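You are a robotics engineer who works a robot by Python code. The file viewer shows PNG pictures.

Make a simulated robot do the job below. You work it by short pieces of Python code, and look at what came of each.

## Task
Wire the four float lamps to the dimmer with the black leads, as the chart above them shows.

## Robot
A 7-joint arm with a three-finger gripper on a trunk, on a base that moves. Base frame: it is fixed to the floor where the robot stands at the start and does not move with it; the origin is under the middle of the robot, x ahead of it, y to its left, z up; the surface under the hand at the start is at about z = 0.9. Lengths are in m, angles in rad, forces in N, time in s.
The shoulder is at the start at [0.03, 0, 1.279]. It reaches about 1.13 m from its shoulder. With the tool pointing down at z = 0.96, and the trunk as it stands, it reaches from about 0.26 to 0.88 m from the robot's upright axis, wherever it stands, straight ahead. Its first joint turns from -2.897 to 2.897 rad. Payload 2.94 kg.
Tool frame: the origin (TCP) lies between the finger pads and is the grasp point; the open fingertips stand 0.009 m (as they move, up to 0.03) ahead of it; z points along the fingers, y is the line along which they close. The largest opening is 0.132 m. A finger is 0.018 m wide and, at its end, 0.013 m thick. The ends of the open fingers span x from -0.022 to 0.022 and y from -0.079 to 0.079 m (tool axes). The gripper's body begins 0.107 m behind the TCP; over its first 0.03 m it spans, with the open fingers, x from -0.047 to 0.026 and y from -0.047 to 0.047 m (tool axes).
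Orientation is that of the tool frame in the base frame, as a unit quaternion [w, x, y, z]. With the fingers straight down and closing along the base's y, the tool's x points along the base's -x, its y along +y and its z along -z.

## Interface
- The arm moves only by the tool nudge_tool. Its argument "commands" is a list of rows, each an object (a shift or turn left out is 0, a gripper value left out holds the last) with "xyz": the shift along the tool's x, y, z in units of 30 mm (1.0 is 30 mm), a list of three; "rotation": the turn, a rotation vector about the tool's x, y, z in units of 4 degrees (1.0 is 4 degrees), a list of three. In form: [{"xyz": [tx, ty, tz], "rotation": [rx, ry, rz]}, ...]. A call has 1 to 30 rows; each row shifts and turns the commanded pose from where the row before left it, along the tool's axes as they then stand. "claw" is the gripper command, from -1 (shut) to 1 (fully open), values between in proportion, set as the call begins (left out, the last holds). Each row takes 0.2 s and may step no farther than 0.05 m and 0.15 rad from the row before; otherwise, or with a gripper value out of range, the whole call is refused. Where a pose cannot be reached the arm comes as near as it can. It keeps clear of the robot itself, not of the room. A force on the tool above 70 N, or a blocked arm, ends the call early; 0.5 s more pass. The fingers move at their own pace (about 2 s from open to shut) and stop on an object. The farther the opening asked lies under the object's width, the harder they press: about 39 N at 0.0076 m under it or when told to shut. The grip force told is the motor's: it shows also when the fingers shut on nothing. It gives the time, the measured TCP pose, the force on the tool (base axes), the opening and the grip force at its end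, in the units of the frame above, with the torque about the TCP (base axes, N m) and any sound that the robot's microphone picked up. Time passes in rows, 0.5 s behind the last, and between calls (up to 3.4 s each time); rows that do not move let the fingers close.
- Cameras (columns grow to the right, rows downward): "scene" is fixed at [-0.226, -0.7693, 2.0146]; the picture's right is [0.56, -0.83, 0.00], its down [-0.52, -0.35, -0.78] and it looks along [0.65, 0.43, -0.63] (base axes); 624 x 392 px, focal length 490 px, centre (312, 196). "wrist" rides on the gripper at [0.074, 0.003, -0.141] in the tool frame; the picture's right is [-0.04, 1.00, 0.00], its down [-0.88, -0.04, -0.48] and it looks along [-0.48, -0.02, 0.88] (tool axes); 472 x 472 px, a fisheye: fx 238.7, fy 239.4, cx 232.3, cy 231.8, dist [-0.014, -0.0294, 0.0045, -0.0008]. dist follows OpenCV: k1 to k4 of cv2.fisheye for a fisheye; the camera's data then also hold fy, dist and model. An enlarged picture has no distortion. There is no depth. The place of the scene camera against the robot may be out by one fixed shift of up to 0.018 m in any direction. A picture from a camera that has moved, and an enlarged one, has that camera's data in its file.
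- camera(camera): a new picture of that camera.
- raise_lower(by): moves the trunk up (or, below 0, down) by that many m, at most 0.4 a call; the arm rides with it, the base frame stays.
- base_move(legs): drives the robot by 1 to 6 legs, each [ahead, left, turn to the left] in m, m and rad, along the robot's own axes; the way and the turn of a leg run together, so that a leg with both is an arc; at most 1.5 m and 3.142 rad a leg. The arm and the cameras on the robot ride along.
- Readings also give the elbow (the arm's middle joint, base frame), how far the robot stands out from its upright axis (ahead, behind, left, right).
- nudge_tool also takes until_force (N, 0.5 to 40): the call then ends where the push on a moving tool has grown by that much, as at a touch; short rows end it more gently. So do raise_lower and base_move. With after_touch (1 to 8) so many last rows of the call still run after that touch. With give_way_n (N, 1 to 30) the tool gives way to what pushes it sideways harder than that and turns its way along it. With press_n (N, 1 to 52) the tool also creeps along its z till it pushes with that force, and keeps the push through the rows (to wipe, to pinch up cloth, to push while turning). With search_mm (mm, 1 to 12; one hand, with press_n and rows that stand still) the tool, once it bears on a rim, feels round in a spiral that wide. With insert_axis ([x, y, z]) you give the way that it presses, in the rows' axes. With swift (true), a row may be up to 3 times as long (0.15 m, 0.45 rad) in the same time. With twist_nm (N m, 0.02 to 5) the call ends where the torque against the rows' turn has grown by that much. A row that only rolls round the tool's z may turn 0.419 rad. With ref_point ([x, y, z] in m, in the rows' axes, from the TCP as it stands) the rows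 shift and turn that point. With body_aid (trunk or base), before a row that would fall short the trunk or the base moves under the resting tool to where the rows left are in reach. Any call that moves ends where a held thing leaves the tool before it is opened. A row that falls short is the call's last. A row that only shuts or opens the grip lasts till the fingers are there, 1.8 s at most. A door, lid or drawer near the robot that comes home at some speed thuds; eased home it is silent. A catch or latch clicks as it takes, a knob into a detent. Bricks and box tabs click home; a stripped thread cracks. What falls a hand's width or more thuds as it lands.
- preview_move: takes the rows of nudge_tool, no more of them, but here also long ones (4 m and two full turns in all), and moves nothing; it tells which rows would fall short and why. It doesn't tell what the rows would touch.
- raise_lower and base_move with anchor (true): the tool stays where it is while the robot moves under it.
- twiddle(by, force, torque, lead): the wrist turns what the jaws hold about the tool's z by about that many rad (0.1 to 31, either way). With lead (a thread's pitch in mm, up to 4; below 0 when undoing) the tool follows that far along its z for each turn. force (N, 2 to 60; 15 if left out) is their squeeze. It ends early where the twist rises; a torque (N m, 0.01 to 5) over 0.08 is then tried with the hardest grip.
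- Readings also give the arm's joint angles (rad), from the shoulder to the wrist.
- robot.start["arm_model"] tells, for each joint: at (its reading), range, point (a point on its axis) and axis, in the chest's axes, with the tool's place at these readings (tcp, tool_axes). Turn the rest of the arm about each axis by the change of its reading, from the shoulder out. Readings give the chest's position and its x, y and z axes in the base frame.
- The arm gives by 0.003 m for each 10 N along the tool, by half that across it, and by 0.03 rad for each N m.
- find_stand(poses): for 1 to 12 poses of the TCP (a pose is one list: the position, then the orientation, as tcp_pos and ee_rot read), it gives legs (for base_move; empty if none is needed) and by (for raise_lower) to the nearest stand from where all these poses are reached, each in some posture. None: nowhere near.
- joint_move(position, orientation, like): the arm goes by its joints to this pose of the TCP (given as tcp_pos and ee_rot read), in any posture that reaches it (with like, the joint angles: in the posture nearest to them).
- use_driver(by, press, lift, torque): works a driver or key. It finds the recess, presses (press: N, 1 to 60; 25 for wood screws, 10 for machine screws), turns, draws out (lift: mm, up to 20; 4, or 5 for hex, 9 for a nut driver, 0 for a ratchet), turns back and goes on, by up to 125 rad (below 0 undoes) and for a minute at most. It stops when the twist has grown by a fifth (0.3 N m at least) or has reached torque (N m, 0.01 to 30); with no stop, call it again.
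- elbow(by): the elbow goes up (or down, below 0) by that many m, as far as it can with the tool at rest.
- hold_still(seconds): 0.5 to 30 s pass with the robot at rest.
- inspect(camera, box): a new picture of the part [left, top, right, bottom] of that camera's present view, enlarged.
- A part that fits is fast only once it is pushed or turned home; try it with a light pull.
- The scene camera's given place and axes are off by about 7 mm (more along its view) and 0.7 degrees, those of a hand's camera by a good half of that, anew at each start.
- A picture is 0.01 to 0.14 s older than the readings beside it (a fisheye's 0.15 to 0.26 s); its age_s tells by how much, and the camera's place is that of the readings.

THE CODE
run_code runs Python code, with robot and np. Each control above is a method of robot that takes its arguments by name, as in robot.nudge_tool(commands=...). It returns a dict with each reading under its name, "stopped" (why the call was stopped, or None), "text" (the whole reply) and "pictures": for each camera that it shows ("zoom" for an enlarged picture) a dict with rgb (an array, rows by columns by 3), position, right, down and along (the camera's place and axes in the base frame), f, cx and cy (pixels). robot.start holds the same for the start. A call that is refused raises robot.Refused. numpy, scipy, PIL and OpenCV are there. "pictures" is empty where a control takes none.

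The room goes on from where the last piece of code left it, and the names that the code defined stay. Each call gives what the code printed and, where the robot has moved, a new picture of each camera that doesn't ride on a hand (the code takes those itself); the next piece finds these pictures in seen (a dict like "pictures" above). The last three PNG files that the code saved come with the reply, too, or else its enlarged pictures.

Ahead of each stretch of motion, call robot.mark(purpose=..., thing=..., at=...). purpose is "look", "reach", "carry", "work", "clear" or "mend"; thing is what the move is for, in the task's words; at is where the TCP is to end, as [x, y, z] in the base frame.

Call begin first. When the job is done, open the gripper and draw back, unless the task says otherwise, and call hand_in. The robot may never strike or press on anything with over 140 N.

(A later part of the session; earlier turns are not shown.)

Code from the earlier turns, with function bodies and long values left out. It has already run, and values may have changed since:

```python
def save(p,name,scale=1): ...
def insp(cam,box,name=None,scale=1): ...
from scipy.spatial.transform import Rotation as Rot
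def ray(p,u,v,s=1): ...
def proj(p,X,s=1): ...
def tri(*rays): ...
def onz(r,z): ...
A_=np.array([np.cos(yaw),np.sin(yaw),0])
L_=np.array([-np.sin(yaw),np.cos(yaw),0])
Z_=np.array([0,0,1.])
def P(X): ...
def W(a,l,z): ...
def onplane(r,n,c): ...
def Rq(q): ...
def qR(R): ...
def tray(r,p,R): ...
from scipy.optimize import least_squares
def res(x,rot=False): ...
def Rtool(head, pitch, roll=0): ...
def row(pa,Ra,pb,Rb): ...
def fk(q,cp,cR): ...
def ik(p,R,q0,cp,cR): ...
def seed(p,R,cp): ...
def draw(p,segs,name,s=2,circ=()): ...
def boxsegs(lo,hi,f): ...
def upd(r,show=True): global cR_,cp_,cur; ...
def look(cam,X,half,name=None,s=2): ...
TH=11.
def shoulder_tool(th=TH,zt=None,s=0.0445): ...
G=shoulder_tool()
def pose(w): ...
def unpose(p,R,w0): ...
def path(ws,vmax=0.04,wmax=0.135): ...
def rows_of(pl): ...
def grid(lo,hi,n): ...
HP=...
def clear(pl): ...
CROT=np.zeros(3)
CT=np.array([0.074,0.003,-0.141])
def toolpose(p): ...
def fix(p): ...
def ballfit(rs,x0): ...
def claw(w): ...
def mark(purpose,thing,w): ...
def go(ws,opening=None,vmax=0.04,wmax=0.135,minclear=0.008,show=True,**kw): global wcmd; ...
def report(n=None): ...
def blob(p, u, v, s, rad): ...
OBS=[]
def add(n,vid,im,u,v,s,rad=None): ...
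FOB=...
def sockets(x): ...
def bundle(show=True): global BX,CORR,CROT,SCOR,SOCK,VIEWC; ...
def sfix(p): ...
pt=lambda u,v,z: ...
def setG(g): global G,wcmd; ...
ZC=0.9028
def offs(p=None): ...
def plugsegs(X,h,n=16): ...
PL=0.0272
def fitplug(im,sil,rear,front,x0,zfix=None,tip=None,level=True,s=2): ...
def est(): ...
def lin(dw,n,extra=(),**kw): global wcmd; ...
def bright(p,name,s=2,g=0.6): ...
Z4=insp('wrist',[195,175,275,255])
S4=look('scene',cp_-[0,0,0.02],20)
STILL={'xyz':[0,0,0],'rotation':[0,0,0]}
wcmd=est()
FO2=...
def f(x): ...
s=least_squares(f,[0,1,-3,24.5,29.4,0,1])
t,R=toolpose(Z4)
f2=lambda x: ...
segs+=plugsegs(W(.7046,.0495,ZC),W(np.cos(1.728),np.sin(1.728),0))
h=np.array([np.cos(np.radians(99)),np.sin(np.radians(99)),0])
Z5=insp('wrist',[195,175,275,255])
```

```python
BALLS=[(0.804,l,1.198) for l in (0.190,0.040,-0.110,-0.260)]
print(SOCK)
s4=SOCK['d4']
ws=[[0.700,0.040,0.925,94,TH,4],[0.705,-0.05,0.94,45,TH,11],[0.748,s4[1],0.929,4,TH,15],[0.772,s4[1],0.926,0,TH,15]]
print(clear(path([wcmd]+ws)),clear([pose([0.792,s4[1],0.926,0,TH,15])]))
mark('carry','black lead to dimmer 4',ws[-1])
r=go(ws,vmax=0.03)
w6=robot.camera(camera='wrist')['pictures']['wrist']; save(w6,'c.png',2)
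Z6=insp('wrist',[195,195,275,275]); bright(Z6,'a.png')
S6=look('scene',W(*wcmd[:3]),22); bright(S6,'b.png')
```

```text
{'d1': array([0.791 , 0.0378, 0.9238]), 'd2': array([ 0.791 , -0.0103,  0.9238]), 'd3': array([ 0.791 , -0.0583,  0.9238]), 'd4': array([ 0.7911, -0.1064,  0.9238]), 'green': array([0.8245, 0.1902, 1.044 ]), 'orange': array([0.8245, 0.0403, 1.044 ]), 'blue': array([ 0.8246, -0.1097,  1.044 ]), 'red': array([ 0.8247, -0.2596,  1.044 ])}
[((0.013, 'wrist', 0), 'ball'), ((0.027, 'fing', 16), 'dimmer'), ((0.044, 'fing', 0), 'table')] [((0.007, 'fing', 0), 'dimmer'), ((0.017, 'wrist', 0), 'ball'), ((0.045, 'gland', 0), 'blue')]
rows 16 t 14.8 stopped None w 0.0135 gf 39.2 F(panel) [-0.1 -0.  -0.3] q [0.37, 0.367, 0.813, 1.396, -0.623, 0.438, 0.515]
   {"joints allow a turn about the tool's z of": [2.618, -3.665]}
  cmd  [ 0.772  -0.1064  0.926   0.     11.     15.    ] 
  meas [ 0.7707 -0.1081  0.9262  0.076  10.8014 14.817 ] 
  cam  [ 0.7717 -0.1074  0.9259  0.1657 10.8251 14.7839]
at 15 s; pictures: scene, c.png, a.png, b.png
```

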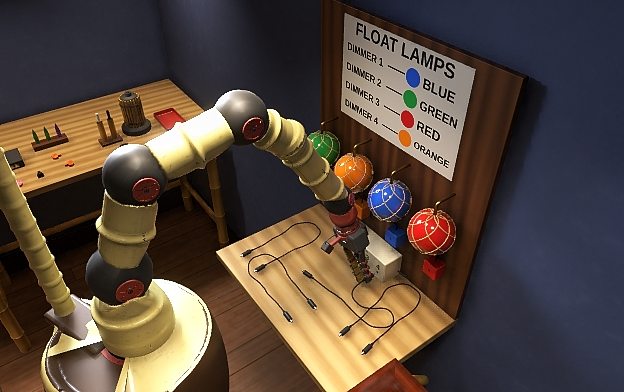

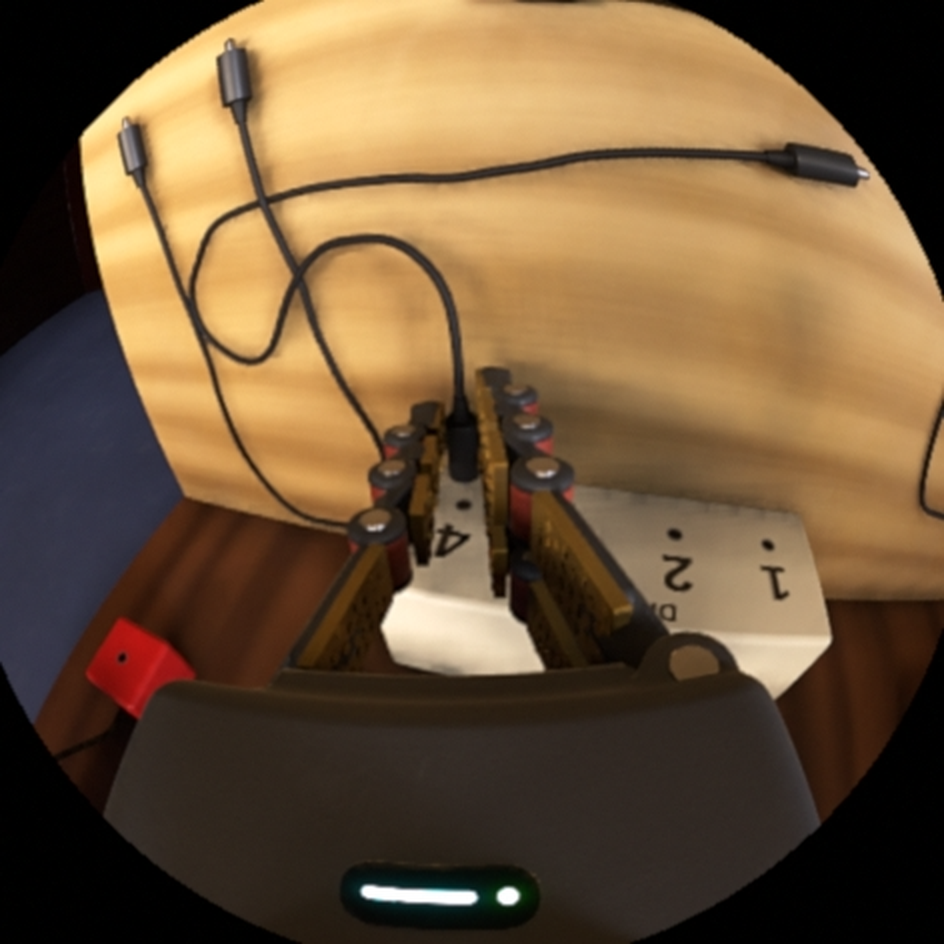

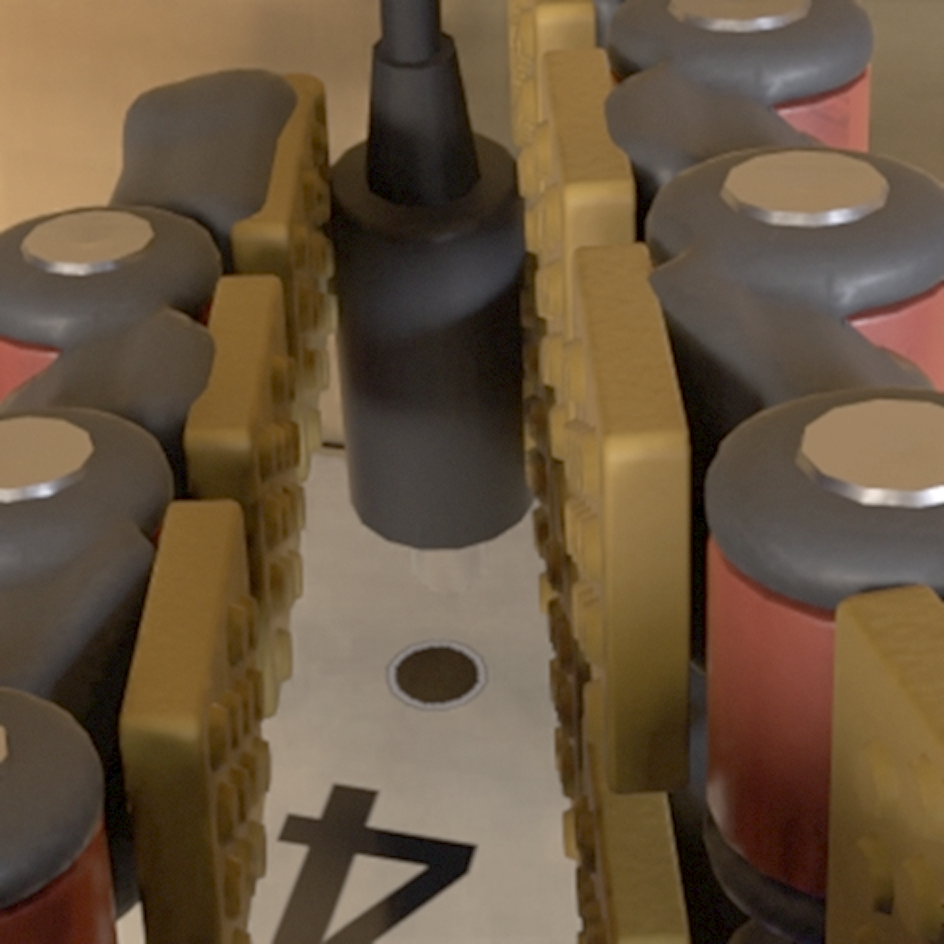

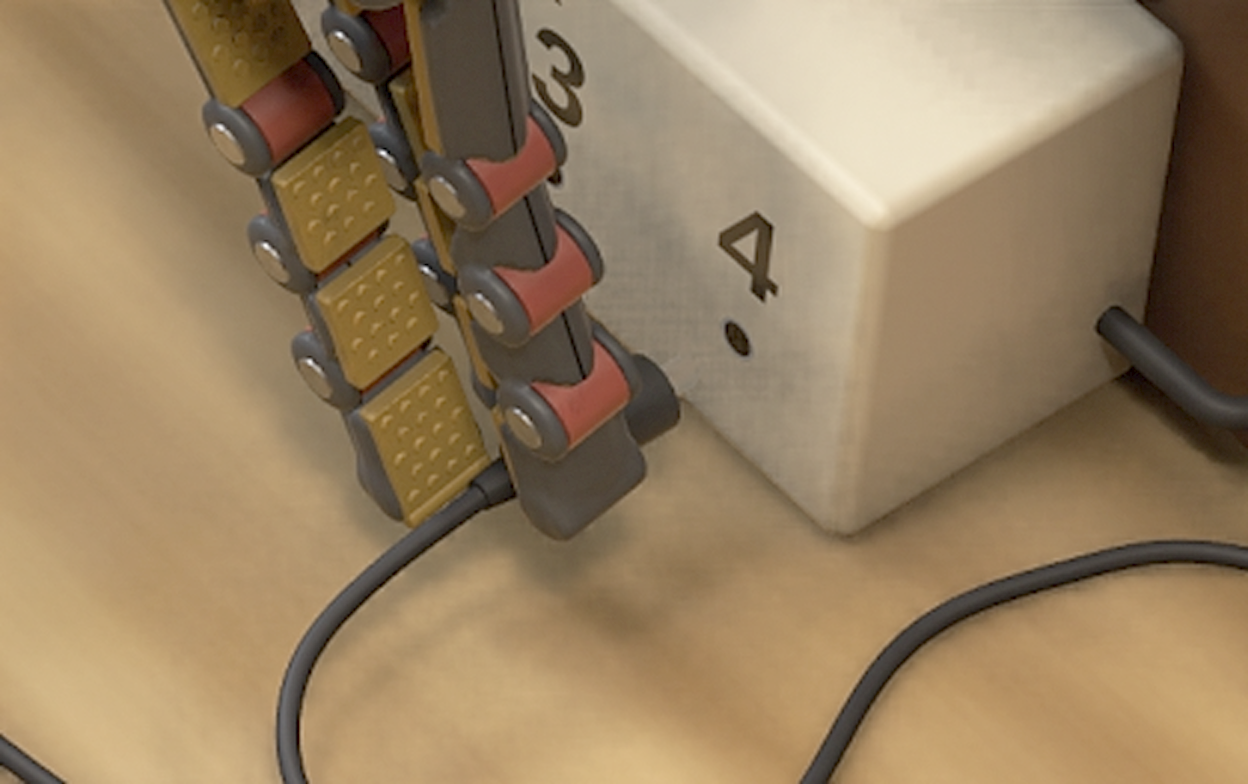

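```python
def addsock(vid,names,show=True):
    base=robot.camera(camera='wrist')['pictures']['wrist']; out={}
    for n in names:
        X=W(*SOCK[n]); u,v=proj(fix(base),X); z=insp('wrist',[int(u-22),int(v-22),int(u+22),int(v+22)])
        q=fix(z); u,v=proj(q,X); rad=1.0*max(np.linalg.norm(proj(q,X+0.008*e)-[u,v]) for e in (L_,Z_))
        (u2,v2),ar=blob(z,u,v,1,rad); OBS.append((n,vid,z,u2,v2,1)); out[n]=(z,u2,v2)
        if show: print(n,ar,P(onplane(ray(q,u2,v2),A_,SOCK[n][0]))-SOCK[n])
    return out
add('d4',6,Z6,436.5,675,2)
o_=addsock(6,['d1','d2','red'])
FOB=[(im,u,v,(xx*0.99,yy+np.sign(yy)*0.3),k) for im,u,v,(xx,yy),k in FOB]
bundle()
def fitheld(Z,sil,rear,front,tip,S=None,ssil=(),sfront=(),srear=(),s=2,dia=0.0138):
    views=[(fix(Z),sil,rear,front,tip,1e4)]
    if S is not None: views.append((sfix(S),ssil,srear,sfront,None,4e3))
    def f(x):
        X=W(*x[:3]); h=W(np.cos(np.radians(x[3]))*np.cos(np.radians(x[4])),np.sin(np.radians(x[3]))*np.cos(np.radians(x[4])),np.sin(np.radians(x[4]))); out=[]
        for j,(q,si,re,fr,ti,wt) in enumerate(views):
            Y=X+(0 if j==0 else SOFF)
            for u,v in si:
                o,d=ray(q,u,v,s); n=np.cross(d,h); out.append(wt*(abs((Y-o)@n)/np.linalg.norm(n)-dia/2))
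            for pts,C in ((re,Y-PL*h),(fr,Y)):
                for u,v in pts: out.append(wt*(np.linalg.norm(onplane(ray(q,u,v,s),h,C@h)-C)-dia/2))
            if ti is not None:
                o,d=ray(q,*ti,s); out.append(wt*(np.linalg.norm(np.cross(Y+0.0073*h-o,d))-0.0027))
        return out+[x[4]/3]
    t,R=toolpose(Z); r_=least_squares(f,list(P(t+R@G))+[wcmd[3],0],x_scale=[.001,.001,.001,1,1]); return r_.x,np.round(r_.fun,1)
rw=ray(fix(Z6),436.5,675,2); rs=ray(sfix(S6),737,338,2); X,e=tri(rw,rs); Xw=rw[0]+rw[1]*((X-rw[0])@rw[1]); SOFF=2*(X-Xw); print(P(Xw),SOFF)
x,res_=fitheld(Z6,[(331,190),(520,180),(350,490),(534,490)],[(428,239),(370,135),(480,135)],[(443,549)],(447,593),S6,[(660,433)],[(648,357),(668,376),(680,403)])
print(x,res_); t,R=toolpose(Z6); print('held',R.T@(W(*x[:3])-t),G)
```

```text
d1 1618 [ 0.     -0.0045  0.0031]
d2 2209 [ 0.     -0.0036  0.0029]
red 862 [ 0.      0.0011 -0.0001]
cost 37.423216484116566 241
wrist [ 0.7007  1.6455 -4.0987  0.13    0.0856 -0.0081] [0.3181 0.3498 0.5963 0.0948 0.1081 0.0959]
scene [-3.1269 -7.465   0.9968  0.2841  0.1012  0.0834]
sock [   0.009   791.7844  -35.6772  924.7319   48.0709  825.669   -35.7445 1044.7518  150.1494] [0.1301 0.743  0.6056 1.0334 0.1384 0.7863 0.611  0.8628 0.3939]
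fing [24.5533 29.4222  8.8717] [0.3535 0.6547 0.4833]
view 0 [-0.081   0.5593  1.1548 -0.0145 -0.1024  0.1053]
view 1 [ 0.4976 -0.8969 -1.6091 -0.0371  0.0743 -0.1164]
view 2 [ 0.7231 -1.1029  0.366   0.0002 -0.02    0.0102]
view 6 [-1.1197  1.4883  0.082  -0.0136 -0.0277  0.021 ]
B1tip [493.859  -95.8978 902.4873]
B2tip [574.1678 -99.4455 903.5027]
C1tip [624.8987  45.8299 903.6782]
C2rear [709.6994  21.7795 903.243 ]
C2tip [703.8492  58.8259 903.4291]
D1tip [ 570.3976 -206.3132  903.9803]
D2tip [ 583.4072 -284.4298  903.8185]
[ 0.7913 -0.1083  0.9265] [-0.0005  0.     -0.0005]
[ 0.7738 -0.1077  0.9244  0.0961 -0.6462] [-6.  -4.6 -1.3 -1.5 -1.5 -0.3 -4.2  0.2 -1.5 -1.8 -1.6 -1.5 -1.2 -0.2]
held [-0.0248  0.0002  0.0315] [-0.023   0.      0.0296]
at 15 s; pictures: 095_zoom.png, 096_zoom.png, 097_zoom.png
```

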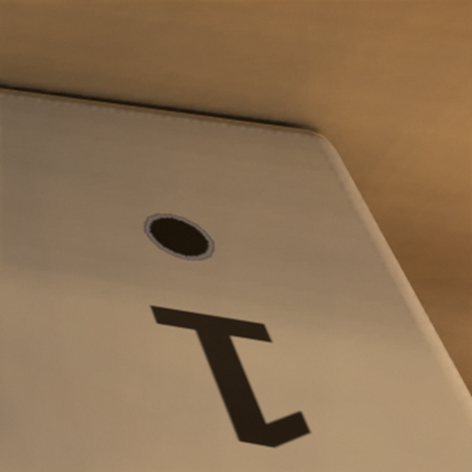

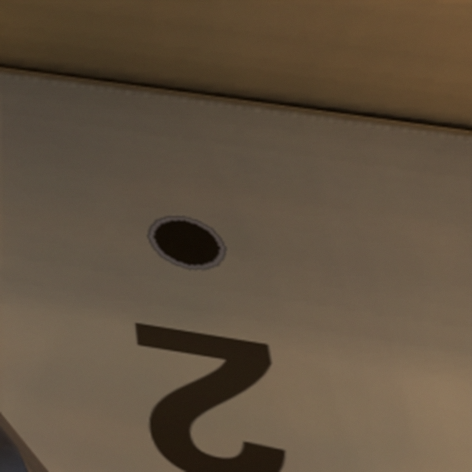

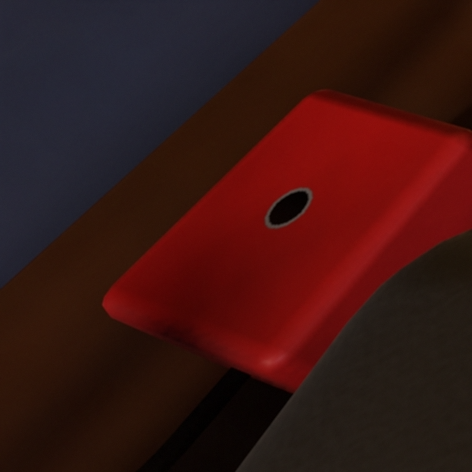

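```python
wcmd=unpose(*toolpose(Z6),wcmd); setG([-0.0246,0.0002,0.0312]); print(wcmd)
def rowsto(wl,**kw):
    global wcmd
    pl=[pose(wcmd)]+[pose(w) for w in wl]
    r=upd(robot.nudge_tool(commands=rows_of(pl),**kw),False); wcmd=np.array(wl[-1],float); report(len(wl)); return r
tg=np.array([0.7913,-0.1083,0.9265,0,TH,15]); ea=np.array([1.,0,0,0,0,0])
mark('work','black lead into dimmer 4',tg)
r=rowsto([tg+ea*d for d in (-0.015,-0.012,-0.010,-0.008,-0.006,-0.004,-0.002,0,0.001)],until_force=9)
Z7=insp('wrist',[195,195,275,275]); bright(Z7,'a.png')
S7=look('scene',W(*wcmd[:3]),22); bright(S7,'b.png')
```

```text
[ 0.7736 -0.1075  0.9247  0.1657 10.8251 14.7839]
rows 9 t 17.2 stopped stopped in row 9: the force on the tool changed by as much as was asked; the commanded pose now lies on the row's line, as far along as the tool got w 0.0135 gf 38.7 F(panel) [-2.2  0.2  1. ] q [0.367, 0.4, 0.787, 1.363, -0.602, 0.466, 0.492]
   {"joints allow a turn about the tool's z of": [2.618, -3.665], 'stopped in row 9': "the force on the tool changed by as much as was asked; the commanded pose now lies on the row's line, as far along as the tool got"}
  cmd  [ 0.7923 -0.1083  0.9265  0.     11.     15.    ] 
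  meas [ 0.787  -0.1079  0.9274 -0.0487 10.5279 15.1035] 
  cam  [ 0.7867 -0.1078  0.9263  0.0625 10.6187 15.1348]
at 17 s; pictures: scene, a.png, b.png
```

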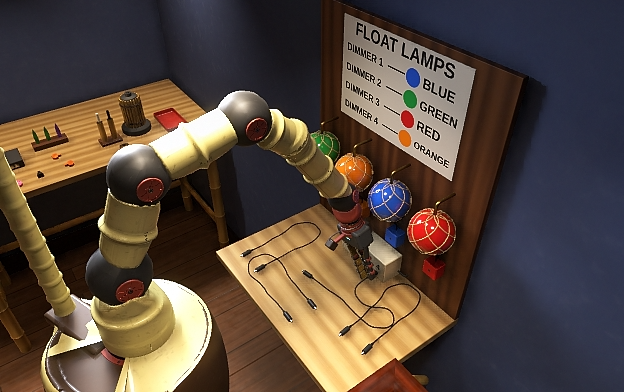

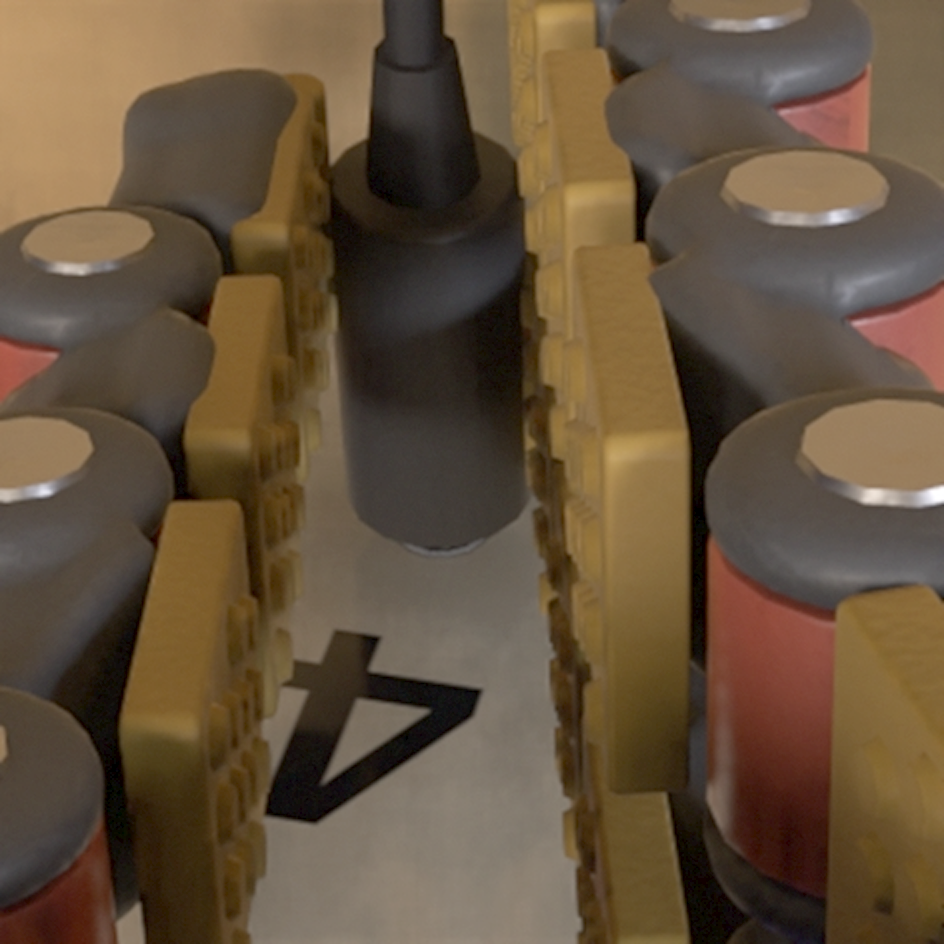

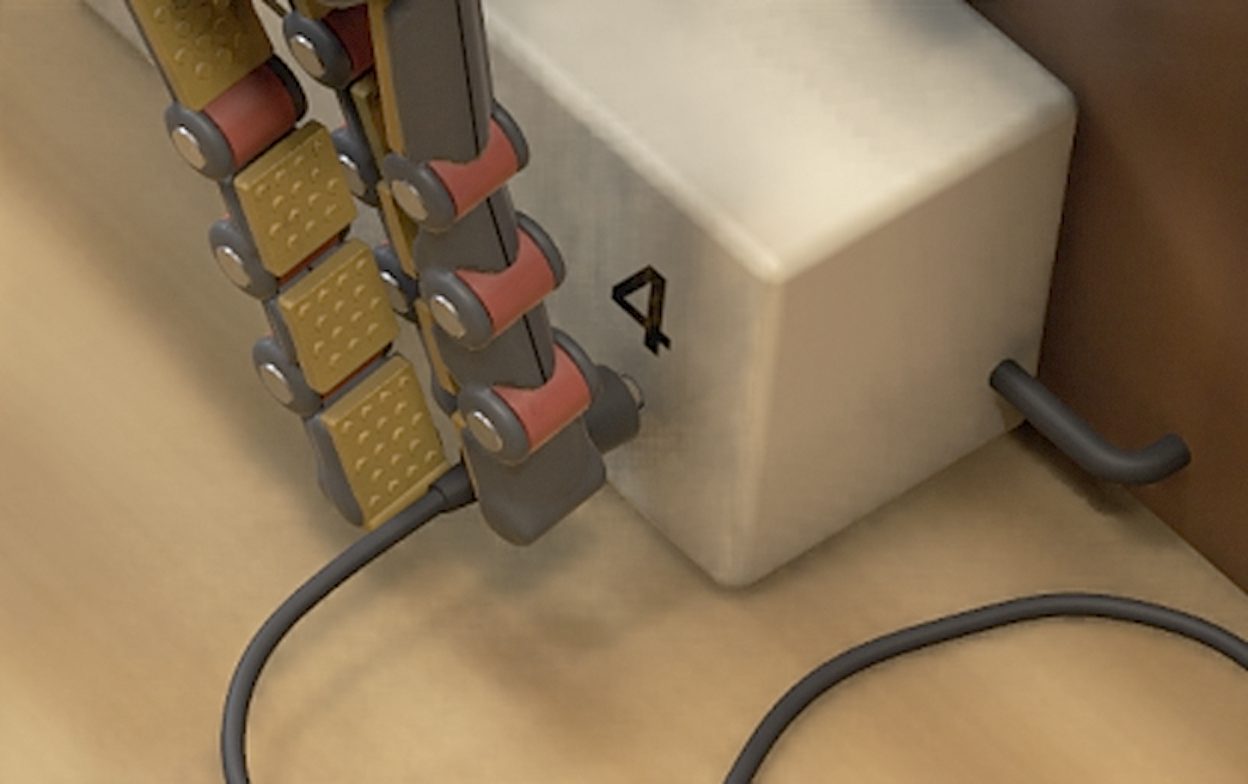

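```python
wcmd=np.array([0.7875,-0.1083,0.9265,0,TH,15])
r=lin([0.012,0,0],8,until_force=22)
Z7=insp('wrist',[195,195,275,275]); bright(Z7,'a.png')
S7=look('scene',W(*tg[:3]),22); bright(S7,'b.png')
```

```text
rows 8 t 19.0 stopped None w 0.0135 gf 38.8 F(panel) [-15.6  -0.4   4.8] q [0.365, 0.428, 0.77, 1.34, -0.581, 0.49, 0.476]
   {"joints allow a turn about the tool's z of": [2.618, -3.491], 'heard': 'snap'}
  cmd  [ 0.7995 -0.1083  0.9265  0.     11.     15.    ] 
  meas [ 0.791  -0.1076  0.9264 -0.2246 10.0019 15.2976] 
  cam  [ 0.7912 -0.1078  0.9271 -0.2459 10.1649 15.2504]
at 19 s; pictures: scene, a.png, b.png
```

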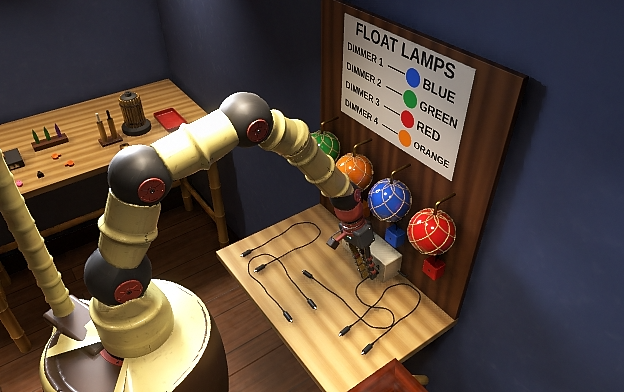

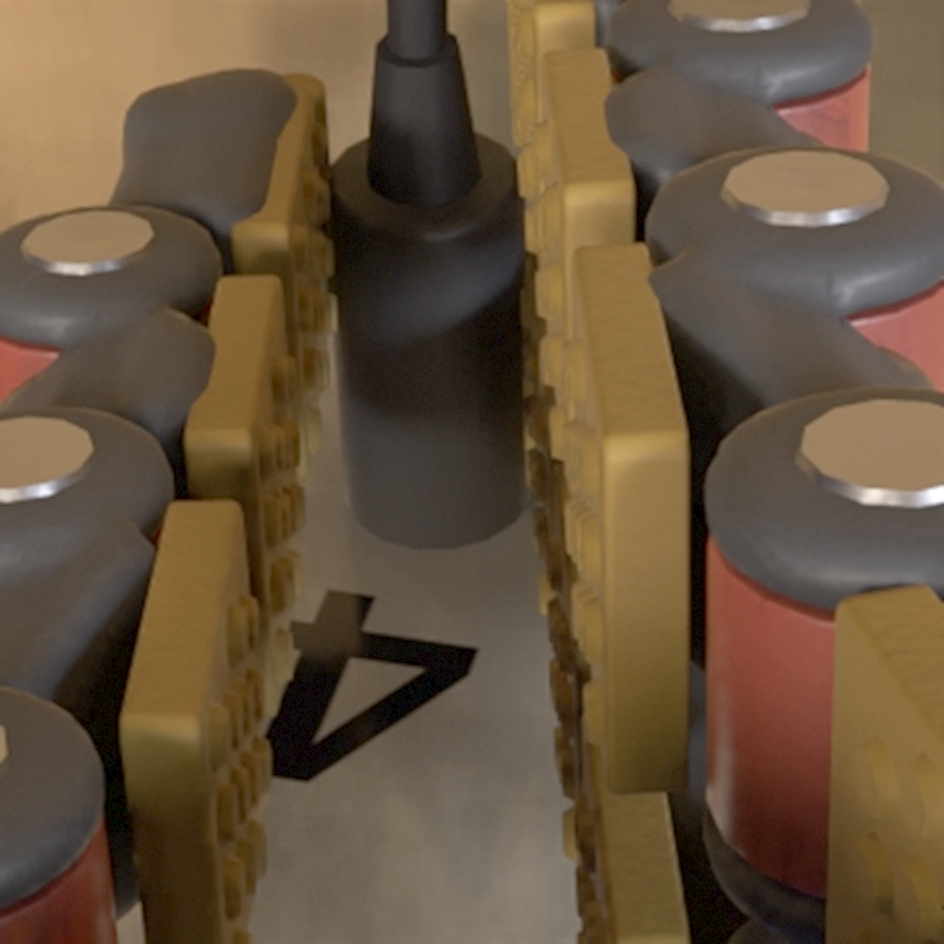

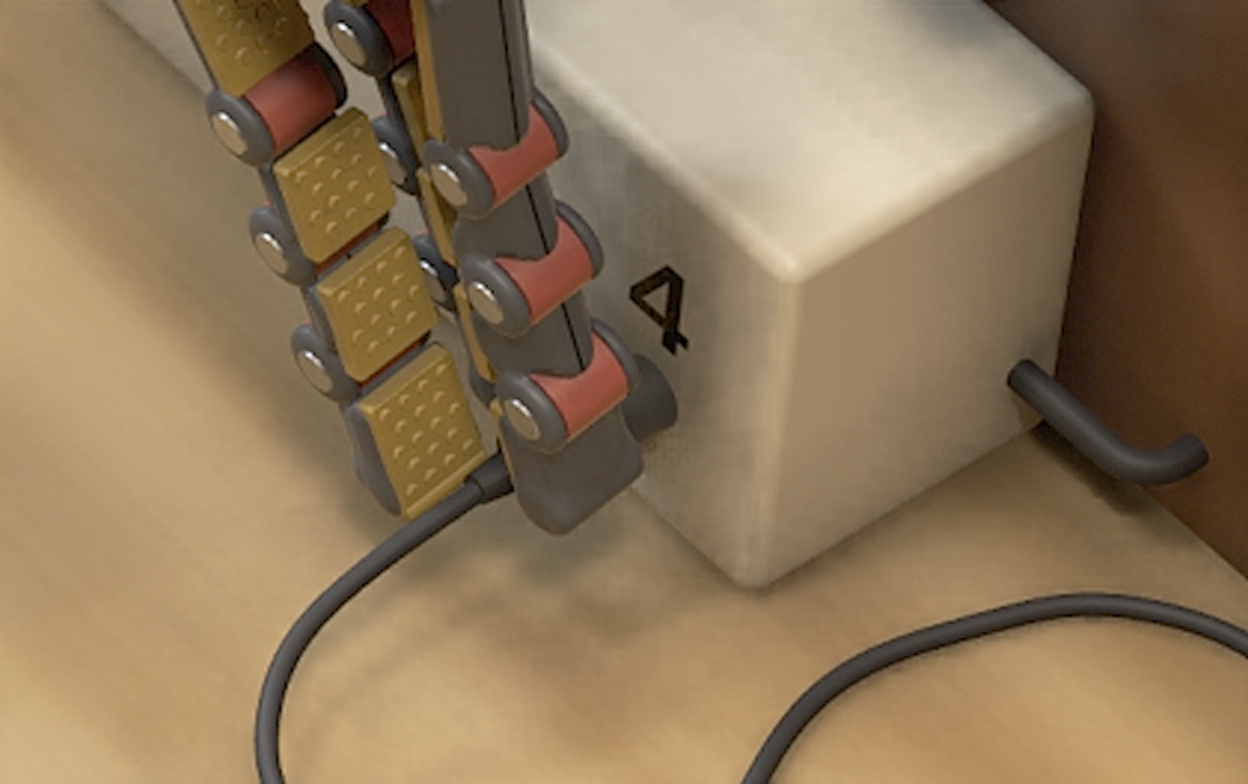

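```python
r=lin([-0.0098,0,0],2,extra=[STILL]*3)
Z7=insp('wrist',[195,195,275,275]); bright(Z7,'a.png')
ZD=look('wrist',W(0.595,-0.203,0.905),40); bright(ZD,'b.png')
SD=insp('scene',[300,260,460,370],'c.png',2)
```

```text
rows 2 t 20.3 stopped None w 0.0135 gf 38.2 F(panel) [ 1.6 -0.9 -1.1] q [0.367, 0.407, 0.785, 1.354, -0.604, 0.468, 0.497]
   {'mean force': [-0.64, -0.72, -0.2], "joints allow a turn about the tool's z of": [2.618, -3.665]}
  cmd  [ 0.7897 -0.1083  0.9265  0.     11.     15.    ] 
  meas [ 0.7911 -0.1076  0.9264 -0.0753 10.758  15.0602] 
  cam  [ 0.7902 -0.1082  0.926  -0.1338 10.8135 15.1332]
at 20 s; pictures: scene, a.png, b.png, c.png
```

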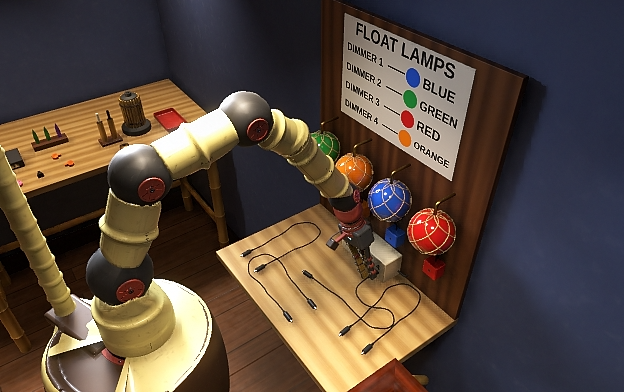

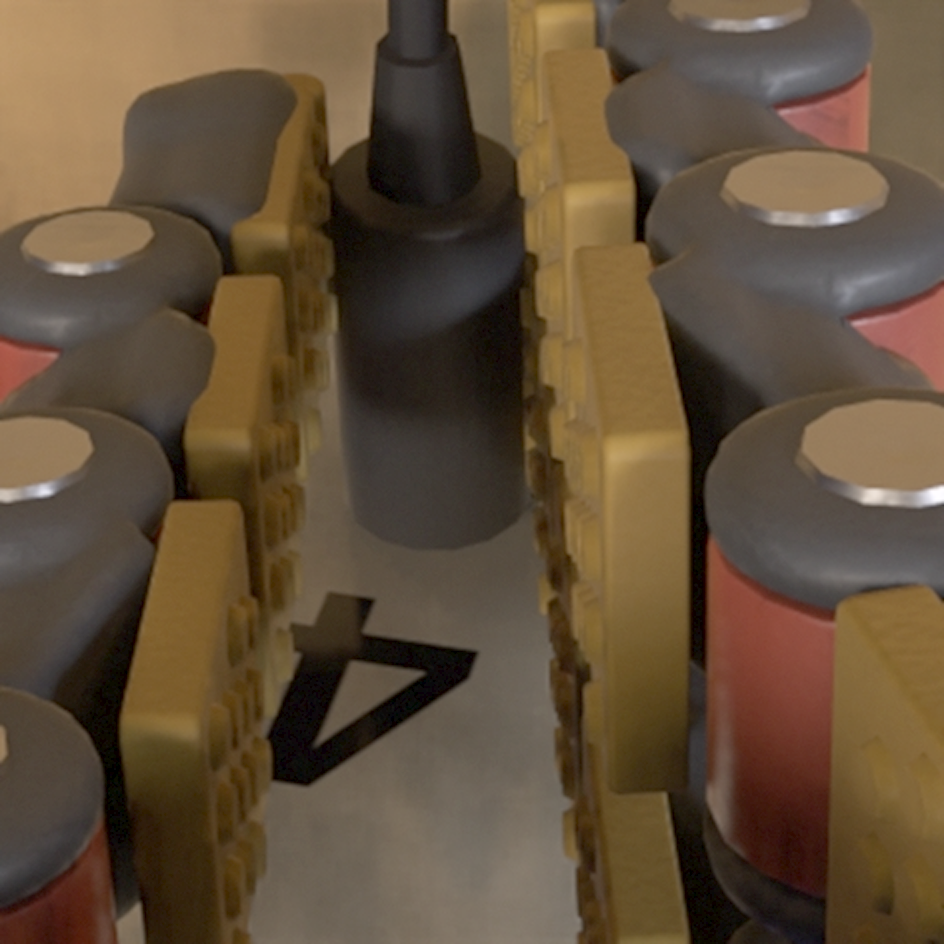

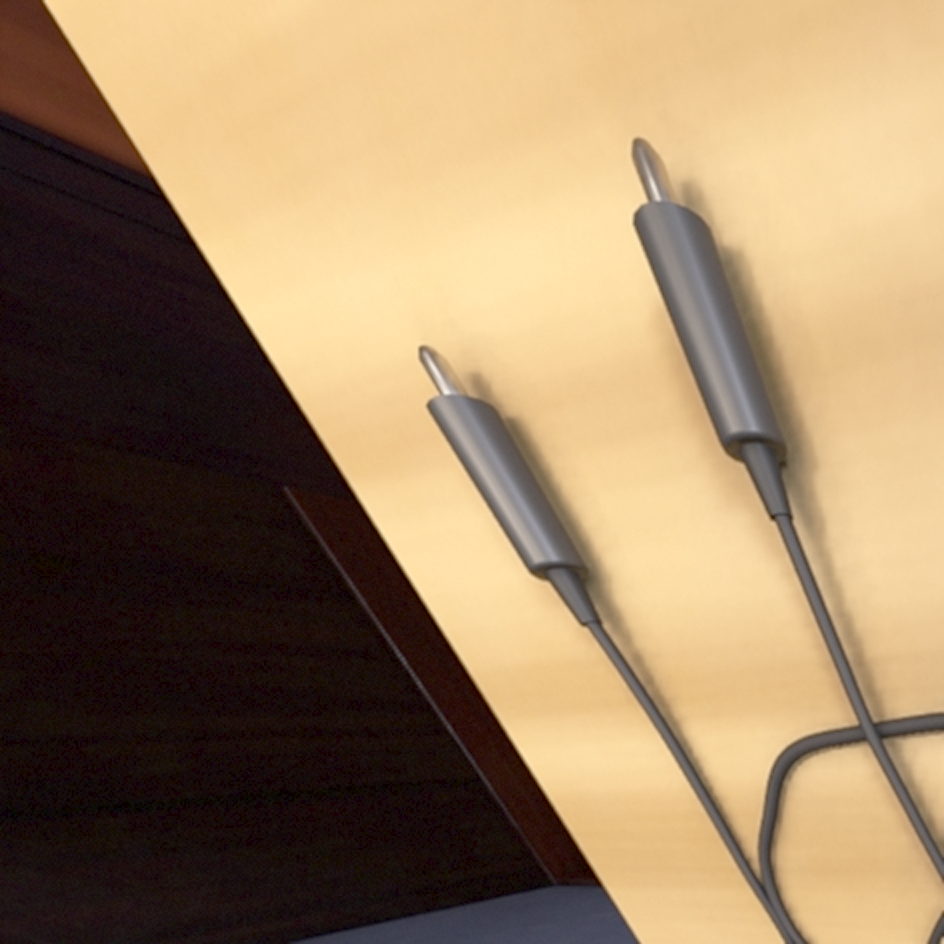

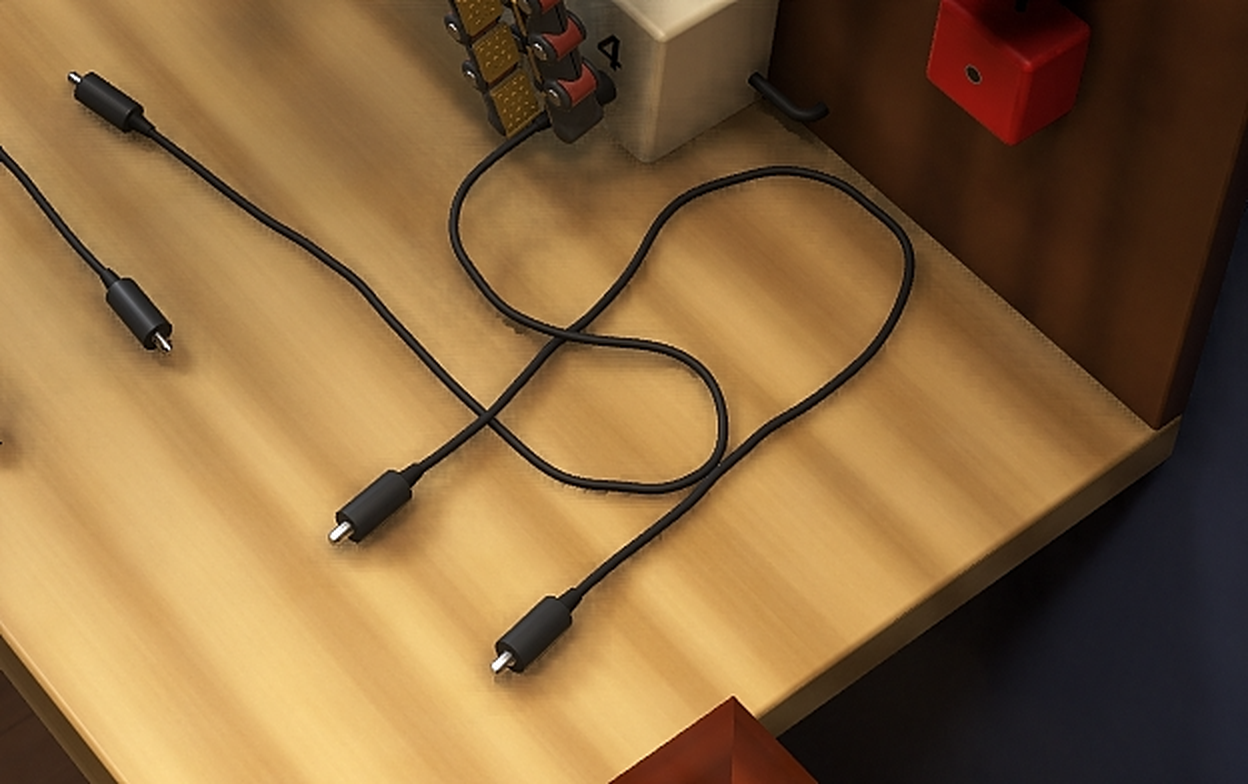

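```python
r=lin([-0.002,0,0],1,extra=[STILL]*3); print(P(np.array(r['mean force'])))
Z7=insp('wrist',[195,195,275,275]); bright(Z7,'a.png',1)
print([P(onz(ray(sfix(SD),u,v,2),0.9035)) for u,v in [(331,541),(401,482),(493,671),(561,607),(69,74),(133,120)]])
print([P(onz(ray(fix(ZD),u,v,2),0.9045)) for u,v in [(637,138),(756,449),(421,346),(559,573)]])
```

```text
rows 1 t 21.1 stopped None w 0.0135 gf 39.2 F(panel) [ 7.2  1.8 -3.8] q [0.368, 0.393, 0.792, 1.363, -0.611, 0.454, 0.504]
   {'mean force': [6.14, -2.1, -3.25], "joints allow a turn about the tool's z of": [2.618, -3.665]}
  cmd  [ 0.7877 -0.1083  0.9265  0.     11.     15.    ] 
  meas [ 0.7908 -0.1079  0.9268 -0.128  11.2177 14.9732] 
  cam  [ 0.7901 -0.108   0.9272 -0.2328 11.3185 14.9869]
[ 6.4863  0.1946 -3.25  ]
[array([ 0.5705, -0.2059,  0.9035]), array([ 0.6084, -0.2007,  0.9035]), array([ 0.5839, -0.284 ,  0.9035]), array([ 0.6216, -0.278 ,  0.9035]), array([0.6247, 0.0449, 0.9035]), array([0.6317, 0.0077, 0.9035])]
[array([ 0.5701, -0.2067,  0.9045]), array([ 0.6067, -0.2027,  0.9045]), array([ 0.5828, -0.2858,  0.9045]), array([ 0.6197, -0.2792,  0.9045])]
at 21 s; pictures: scene, a.png
```

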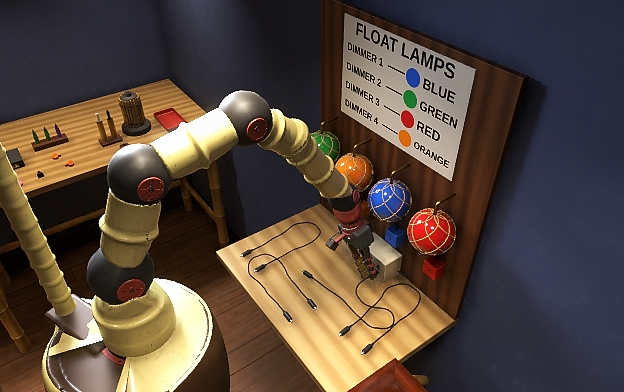

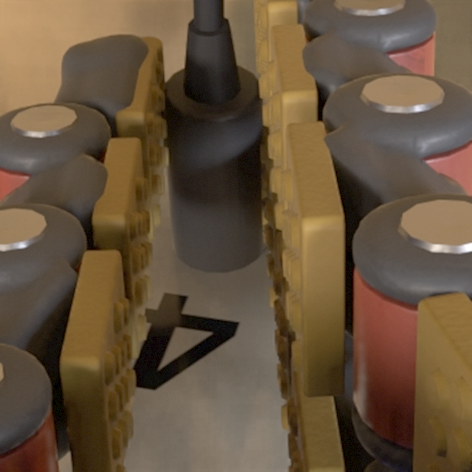

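```python
ZC=0.905
x,res_=fitplug(Z5,[(331,430),(520,420),(349,725),(533,725)],[(428,476)],[(441,786)],[.704,.0495,ZC,99],tip=(445,830),zfix=ZC); t,R=toolpose(Z5); print(x,res_,R.T@(W(*x[:3])-t))
def release(thing,op=0.026,relax=0.0018):
    global wcmd
    mark('clear',thing,wcmd+ea*relax)
    r=lin([relax,0,0],1,extra=[STILL]*2,claw=claw(op)); wcmd=est(); return r
def away(d=0.028,back=0.008):
    R=pose(wcmd)[1]; return wcmd+np.r_[P(-d*R[:,2]),0,0,0]-ea*back
release('black lead in dimmer 4')
wD1=np.array([0.5802,-0.2048,ZC,-172,TH,0])
ws=[away(),[0.70,-0.135,0.985,-45,TH,8],[0.61,-0.195,0.97,-135,TH,2],wD1+[0,0,0.02,0,0,0]]
print(clear(path([wcmd]+ws,wmax=0.145)))
mark('reach','second black lead',wD1)
r=go(ws,wmax=0.145)
Z8=insp('wrist',[195,165,275,245]); bright(Z8,'a.png')
insp('scene',[300,240,460,350],'b.png',1.5)
```

```text
[ 0.7051  0.0482  0.904  98.7125  0.0185] [-5.  -5.  -1.2 -1.2 -0.5  1.4 -1.3 -2.1  0.2] [-0.0249  0.0001  0.032 ]
rows 1 t 22.2 stopped None w 0.0264 gf 0.2 F(panel) [-0.2 -0.7  0.2] q [0.365, 0.401, 0.791, 1.356, -0.613, 0.466, 0.504]
   {'mean force': [1.09, -0.32, -0.4], "joints allow a turn about the tool's z of": [2.618, -3.665]}
  cmd  [ 0.7895 -0.1083  0.9265  0.     11.     15.    ] 
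  meas [ 0.7897 -0.1084  0.9263  0.0863 10.9357 15.509 ] 
  cam  [ 0.7892 -0.1073  0.9261 -0.0408 10.8702 15.3427]
[((0.012, 'fing', 0), 'dimmer'), ((0.02, 'wrist', 0), 'ball'), ((0.049, 'gland', 0), 'blue')]
rows 24 t 27.9 stopped None w 0.0264 gf 0.1 F(panel) [ 0.5 -0.  -0.5] q [0.665, 0.304, 0.883, 1.367, -0.105, 0.764, 2.78]
   {"joints allow a turn about the tool's z of": [0.175, -5.76]}
  cmd  [   0.5802   -0.2048    0.925  -172.       11.        0.    ] 
  meas [   0.5802   -0.2048    0.9249 -172.1416   11.0297    0.5028] 
  cam  [   0.58     -0.2061    0.9234 -172.0619   10.9459    0.4252]
at 28 s; pictures: scene, a.png, b.png
```

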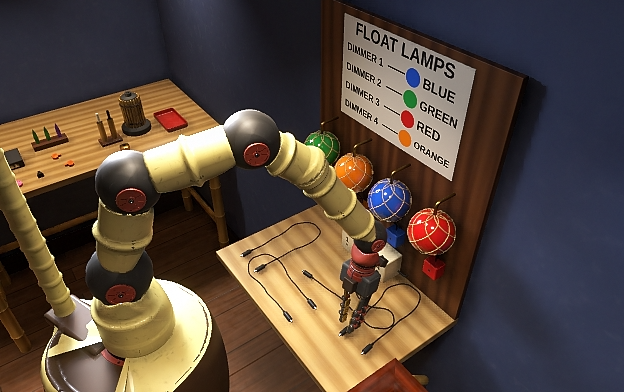

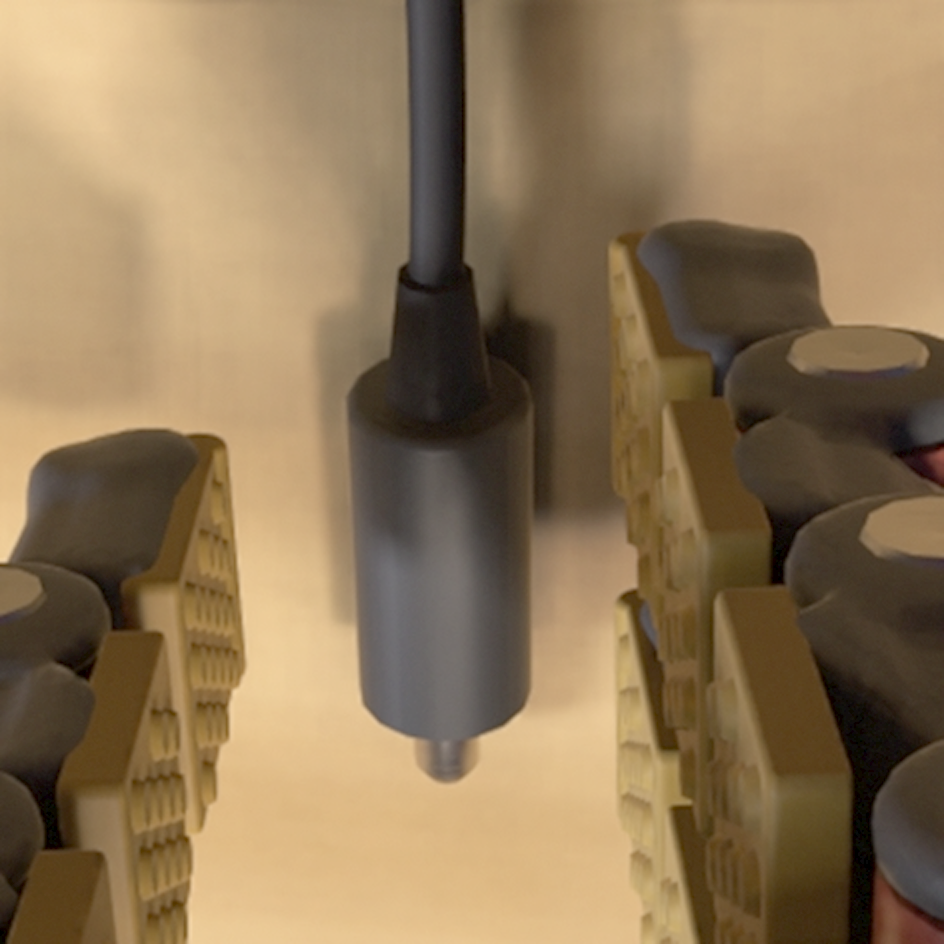

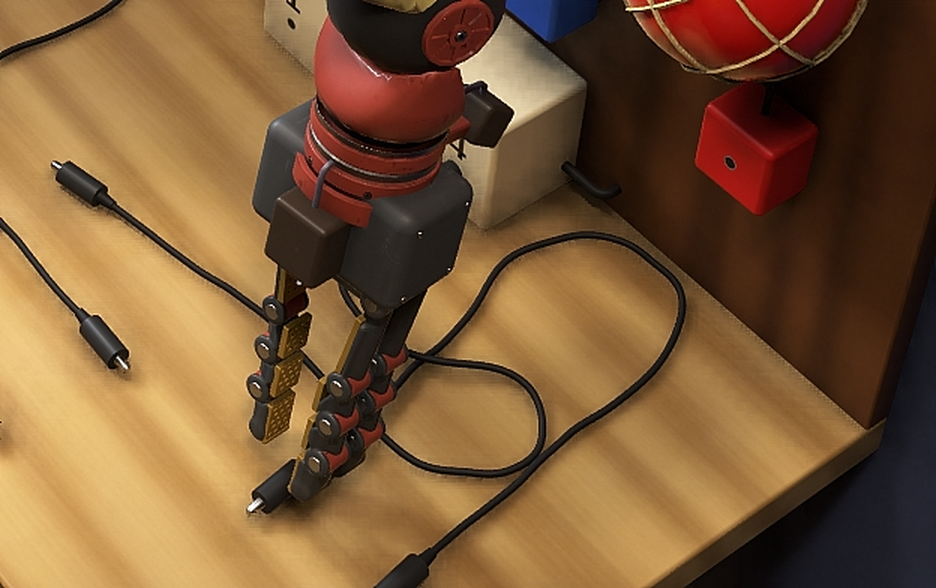

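```python
HP[1]=('cam2',grid((-.047,-.014,-.165),(-.026,.014,-.12),(2,5,5)),0)
GH=np.array([-0.0246,0.0002,0.0312]); ZG=0.9047
def grasp(Z,sil,rear,front,tip,dz=0,hlim=None):
    global wcmd
    wc=unpose(*toolpose(Z),wcmd); wm=unpose(cp_,cR_,wcmd); zt=(wc[2]+wm[2]+wcmd[2])/3
    x,res_=fitplug(Z,sil,rear,front,[wc[0],wc[1],ZC,wc[3]],tip=tip,zfix=0.9045+dz+wc[2]-zt); print('plug',x,res_)
    assert np.abs(res_).max()<5
    tgt=np.array([x[0],x[1],ZG+dz+wc[2]-zt,x[3],TH,0]); d=tgt-wc; print('move',d)
    w=wcmd+d
    if hlim is not None: w[3]=np.clip(w[3],*hlim)
    go([w],vmax=0.010)
    upd(robot.nudge_tool(commands=[STILL],claw=-1),False); report()
    Zh=insp('wrist',[195,195,275,275]); bright(Zh,'a.png'); return Zh
Z9=grasp(Z8,[(347,410),(533,405),(361,680),(531,680)],[(441,447)],[(447,740)],(447,783))
```

```text
plug [   0.5785   -0.2066    0.9021 -173.3816   -0.1625] [ 0.1  0.1 -0.7 -1.   1.6  1.  -4.9 -2.8 -1.6]
move [-0.0015 -0.0005 -0.0197 -1.3197  0.0541 -0.4252]
rows 4 t 28.9 stopped None w 0.0264 gf 0.1 F(panel) [-2.2 -0.9  6.6] q [0.661, 0.332, 0.897, 1.353, -0.12, 0.737, 2.817]
   {"joints allow a turn about the tool's z of": [0.175, -5.76]}
  cmd  [   0.5787   -0.2053    0.9053 -173.3197   11.0541   -0.4252] 
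  meas [   0.5776   -0.205     0.9067 -173.1187   11.0783   -0.177 ] 
  cam  [   0.5784   -0.2041    0.9067 -173.2082   11.1401   -0.1579]
rows None t 30.1 stopped None w 0.0138 gf 38.5 F(panel) [ 0.4 -3.   3.2] q [0.66, 0.333, 0.897, 1.351, -0.124, 0.733, 2.833]
   {'mean force': [-1.66, -1.18, 5.67], "joints allow a turn about the tool's z of": [0.175, -5.76]}
  cmd  [   0.5787   -0.2053    0.9053 -173.3197   11.0541   -0.4252] 
  meas [   0.5792   -0.2055    0.9053 -173.776    11.0404   -0.4689] 
  cam  [   0.5794   -0.2059    0.9052 -173.6759   10.996    -0.506 ]
at 30 s; pictures: scene, a.png
```

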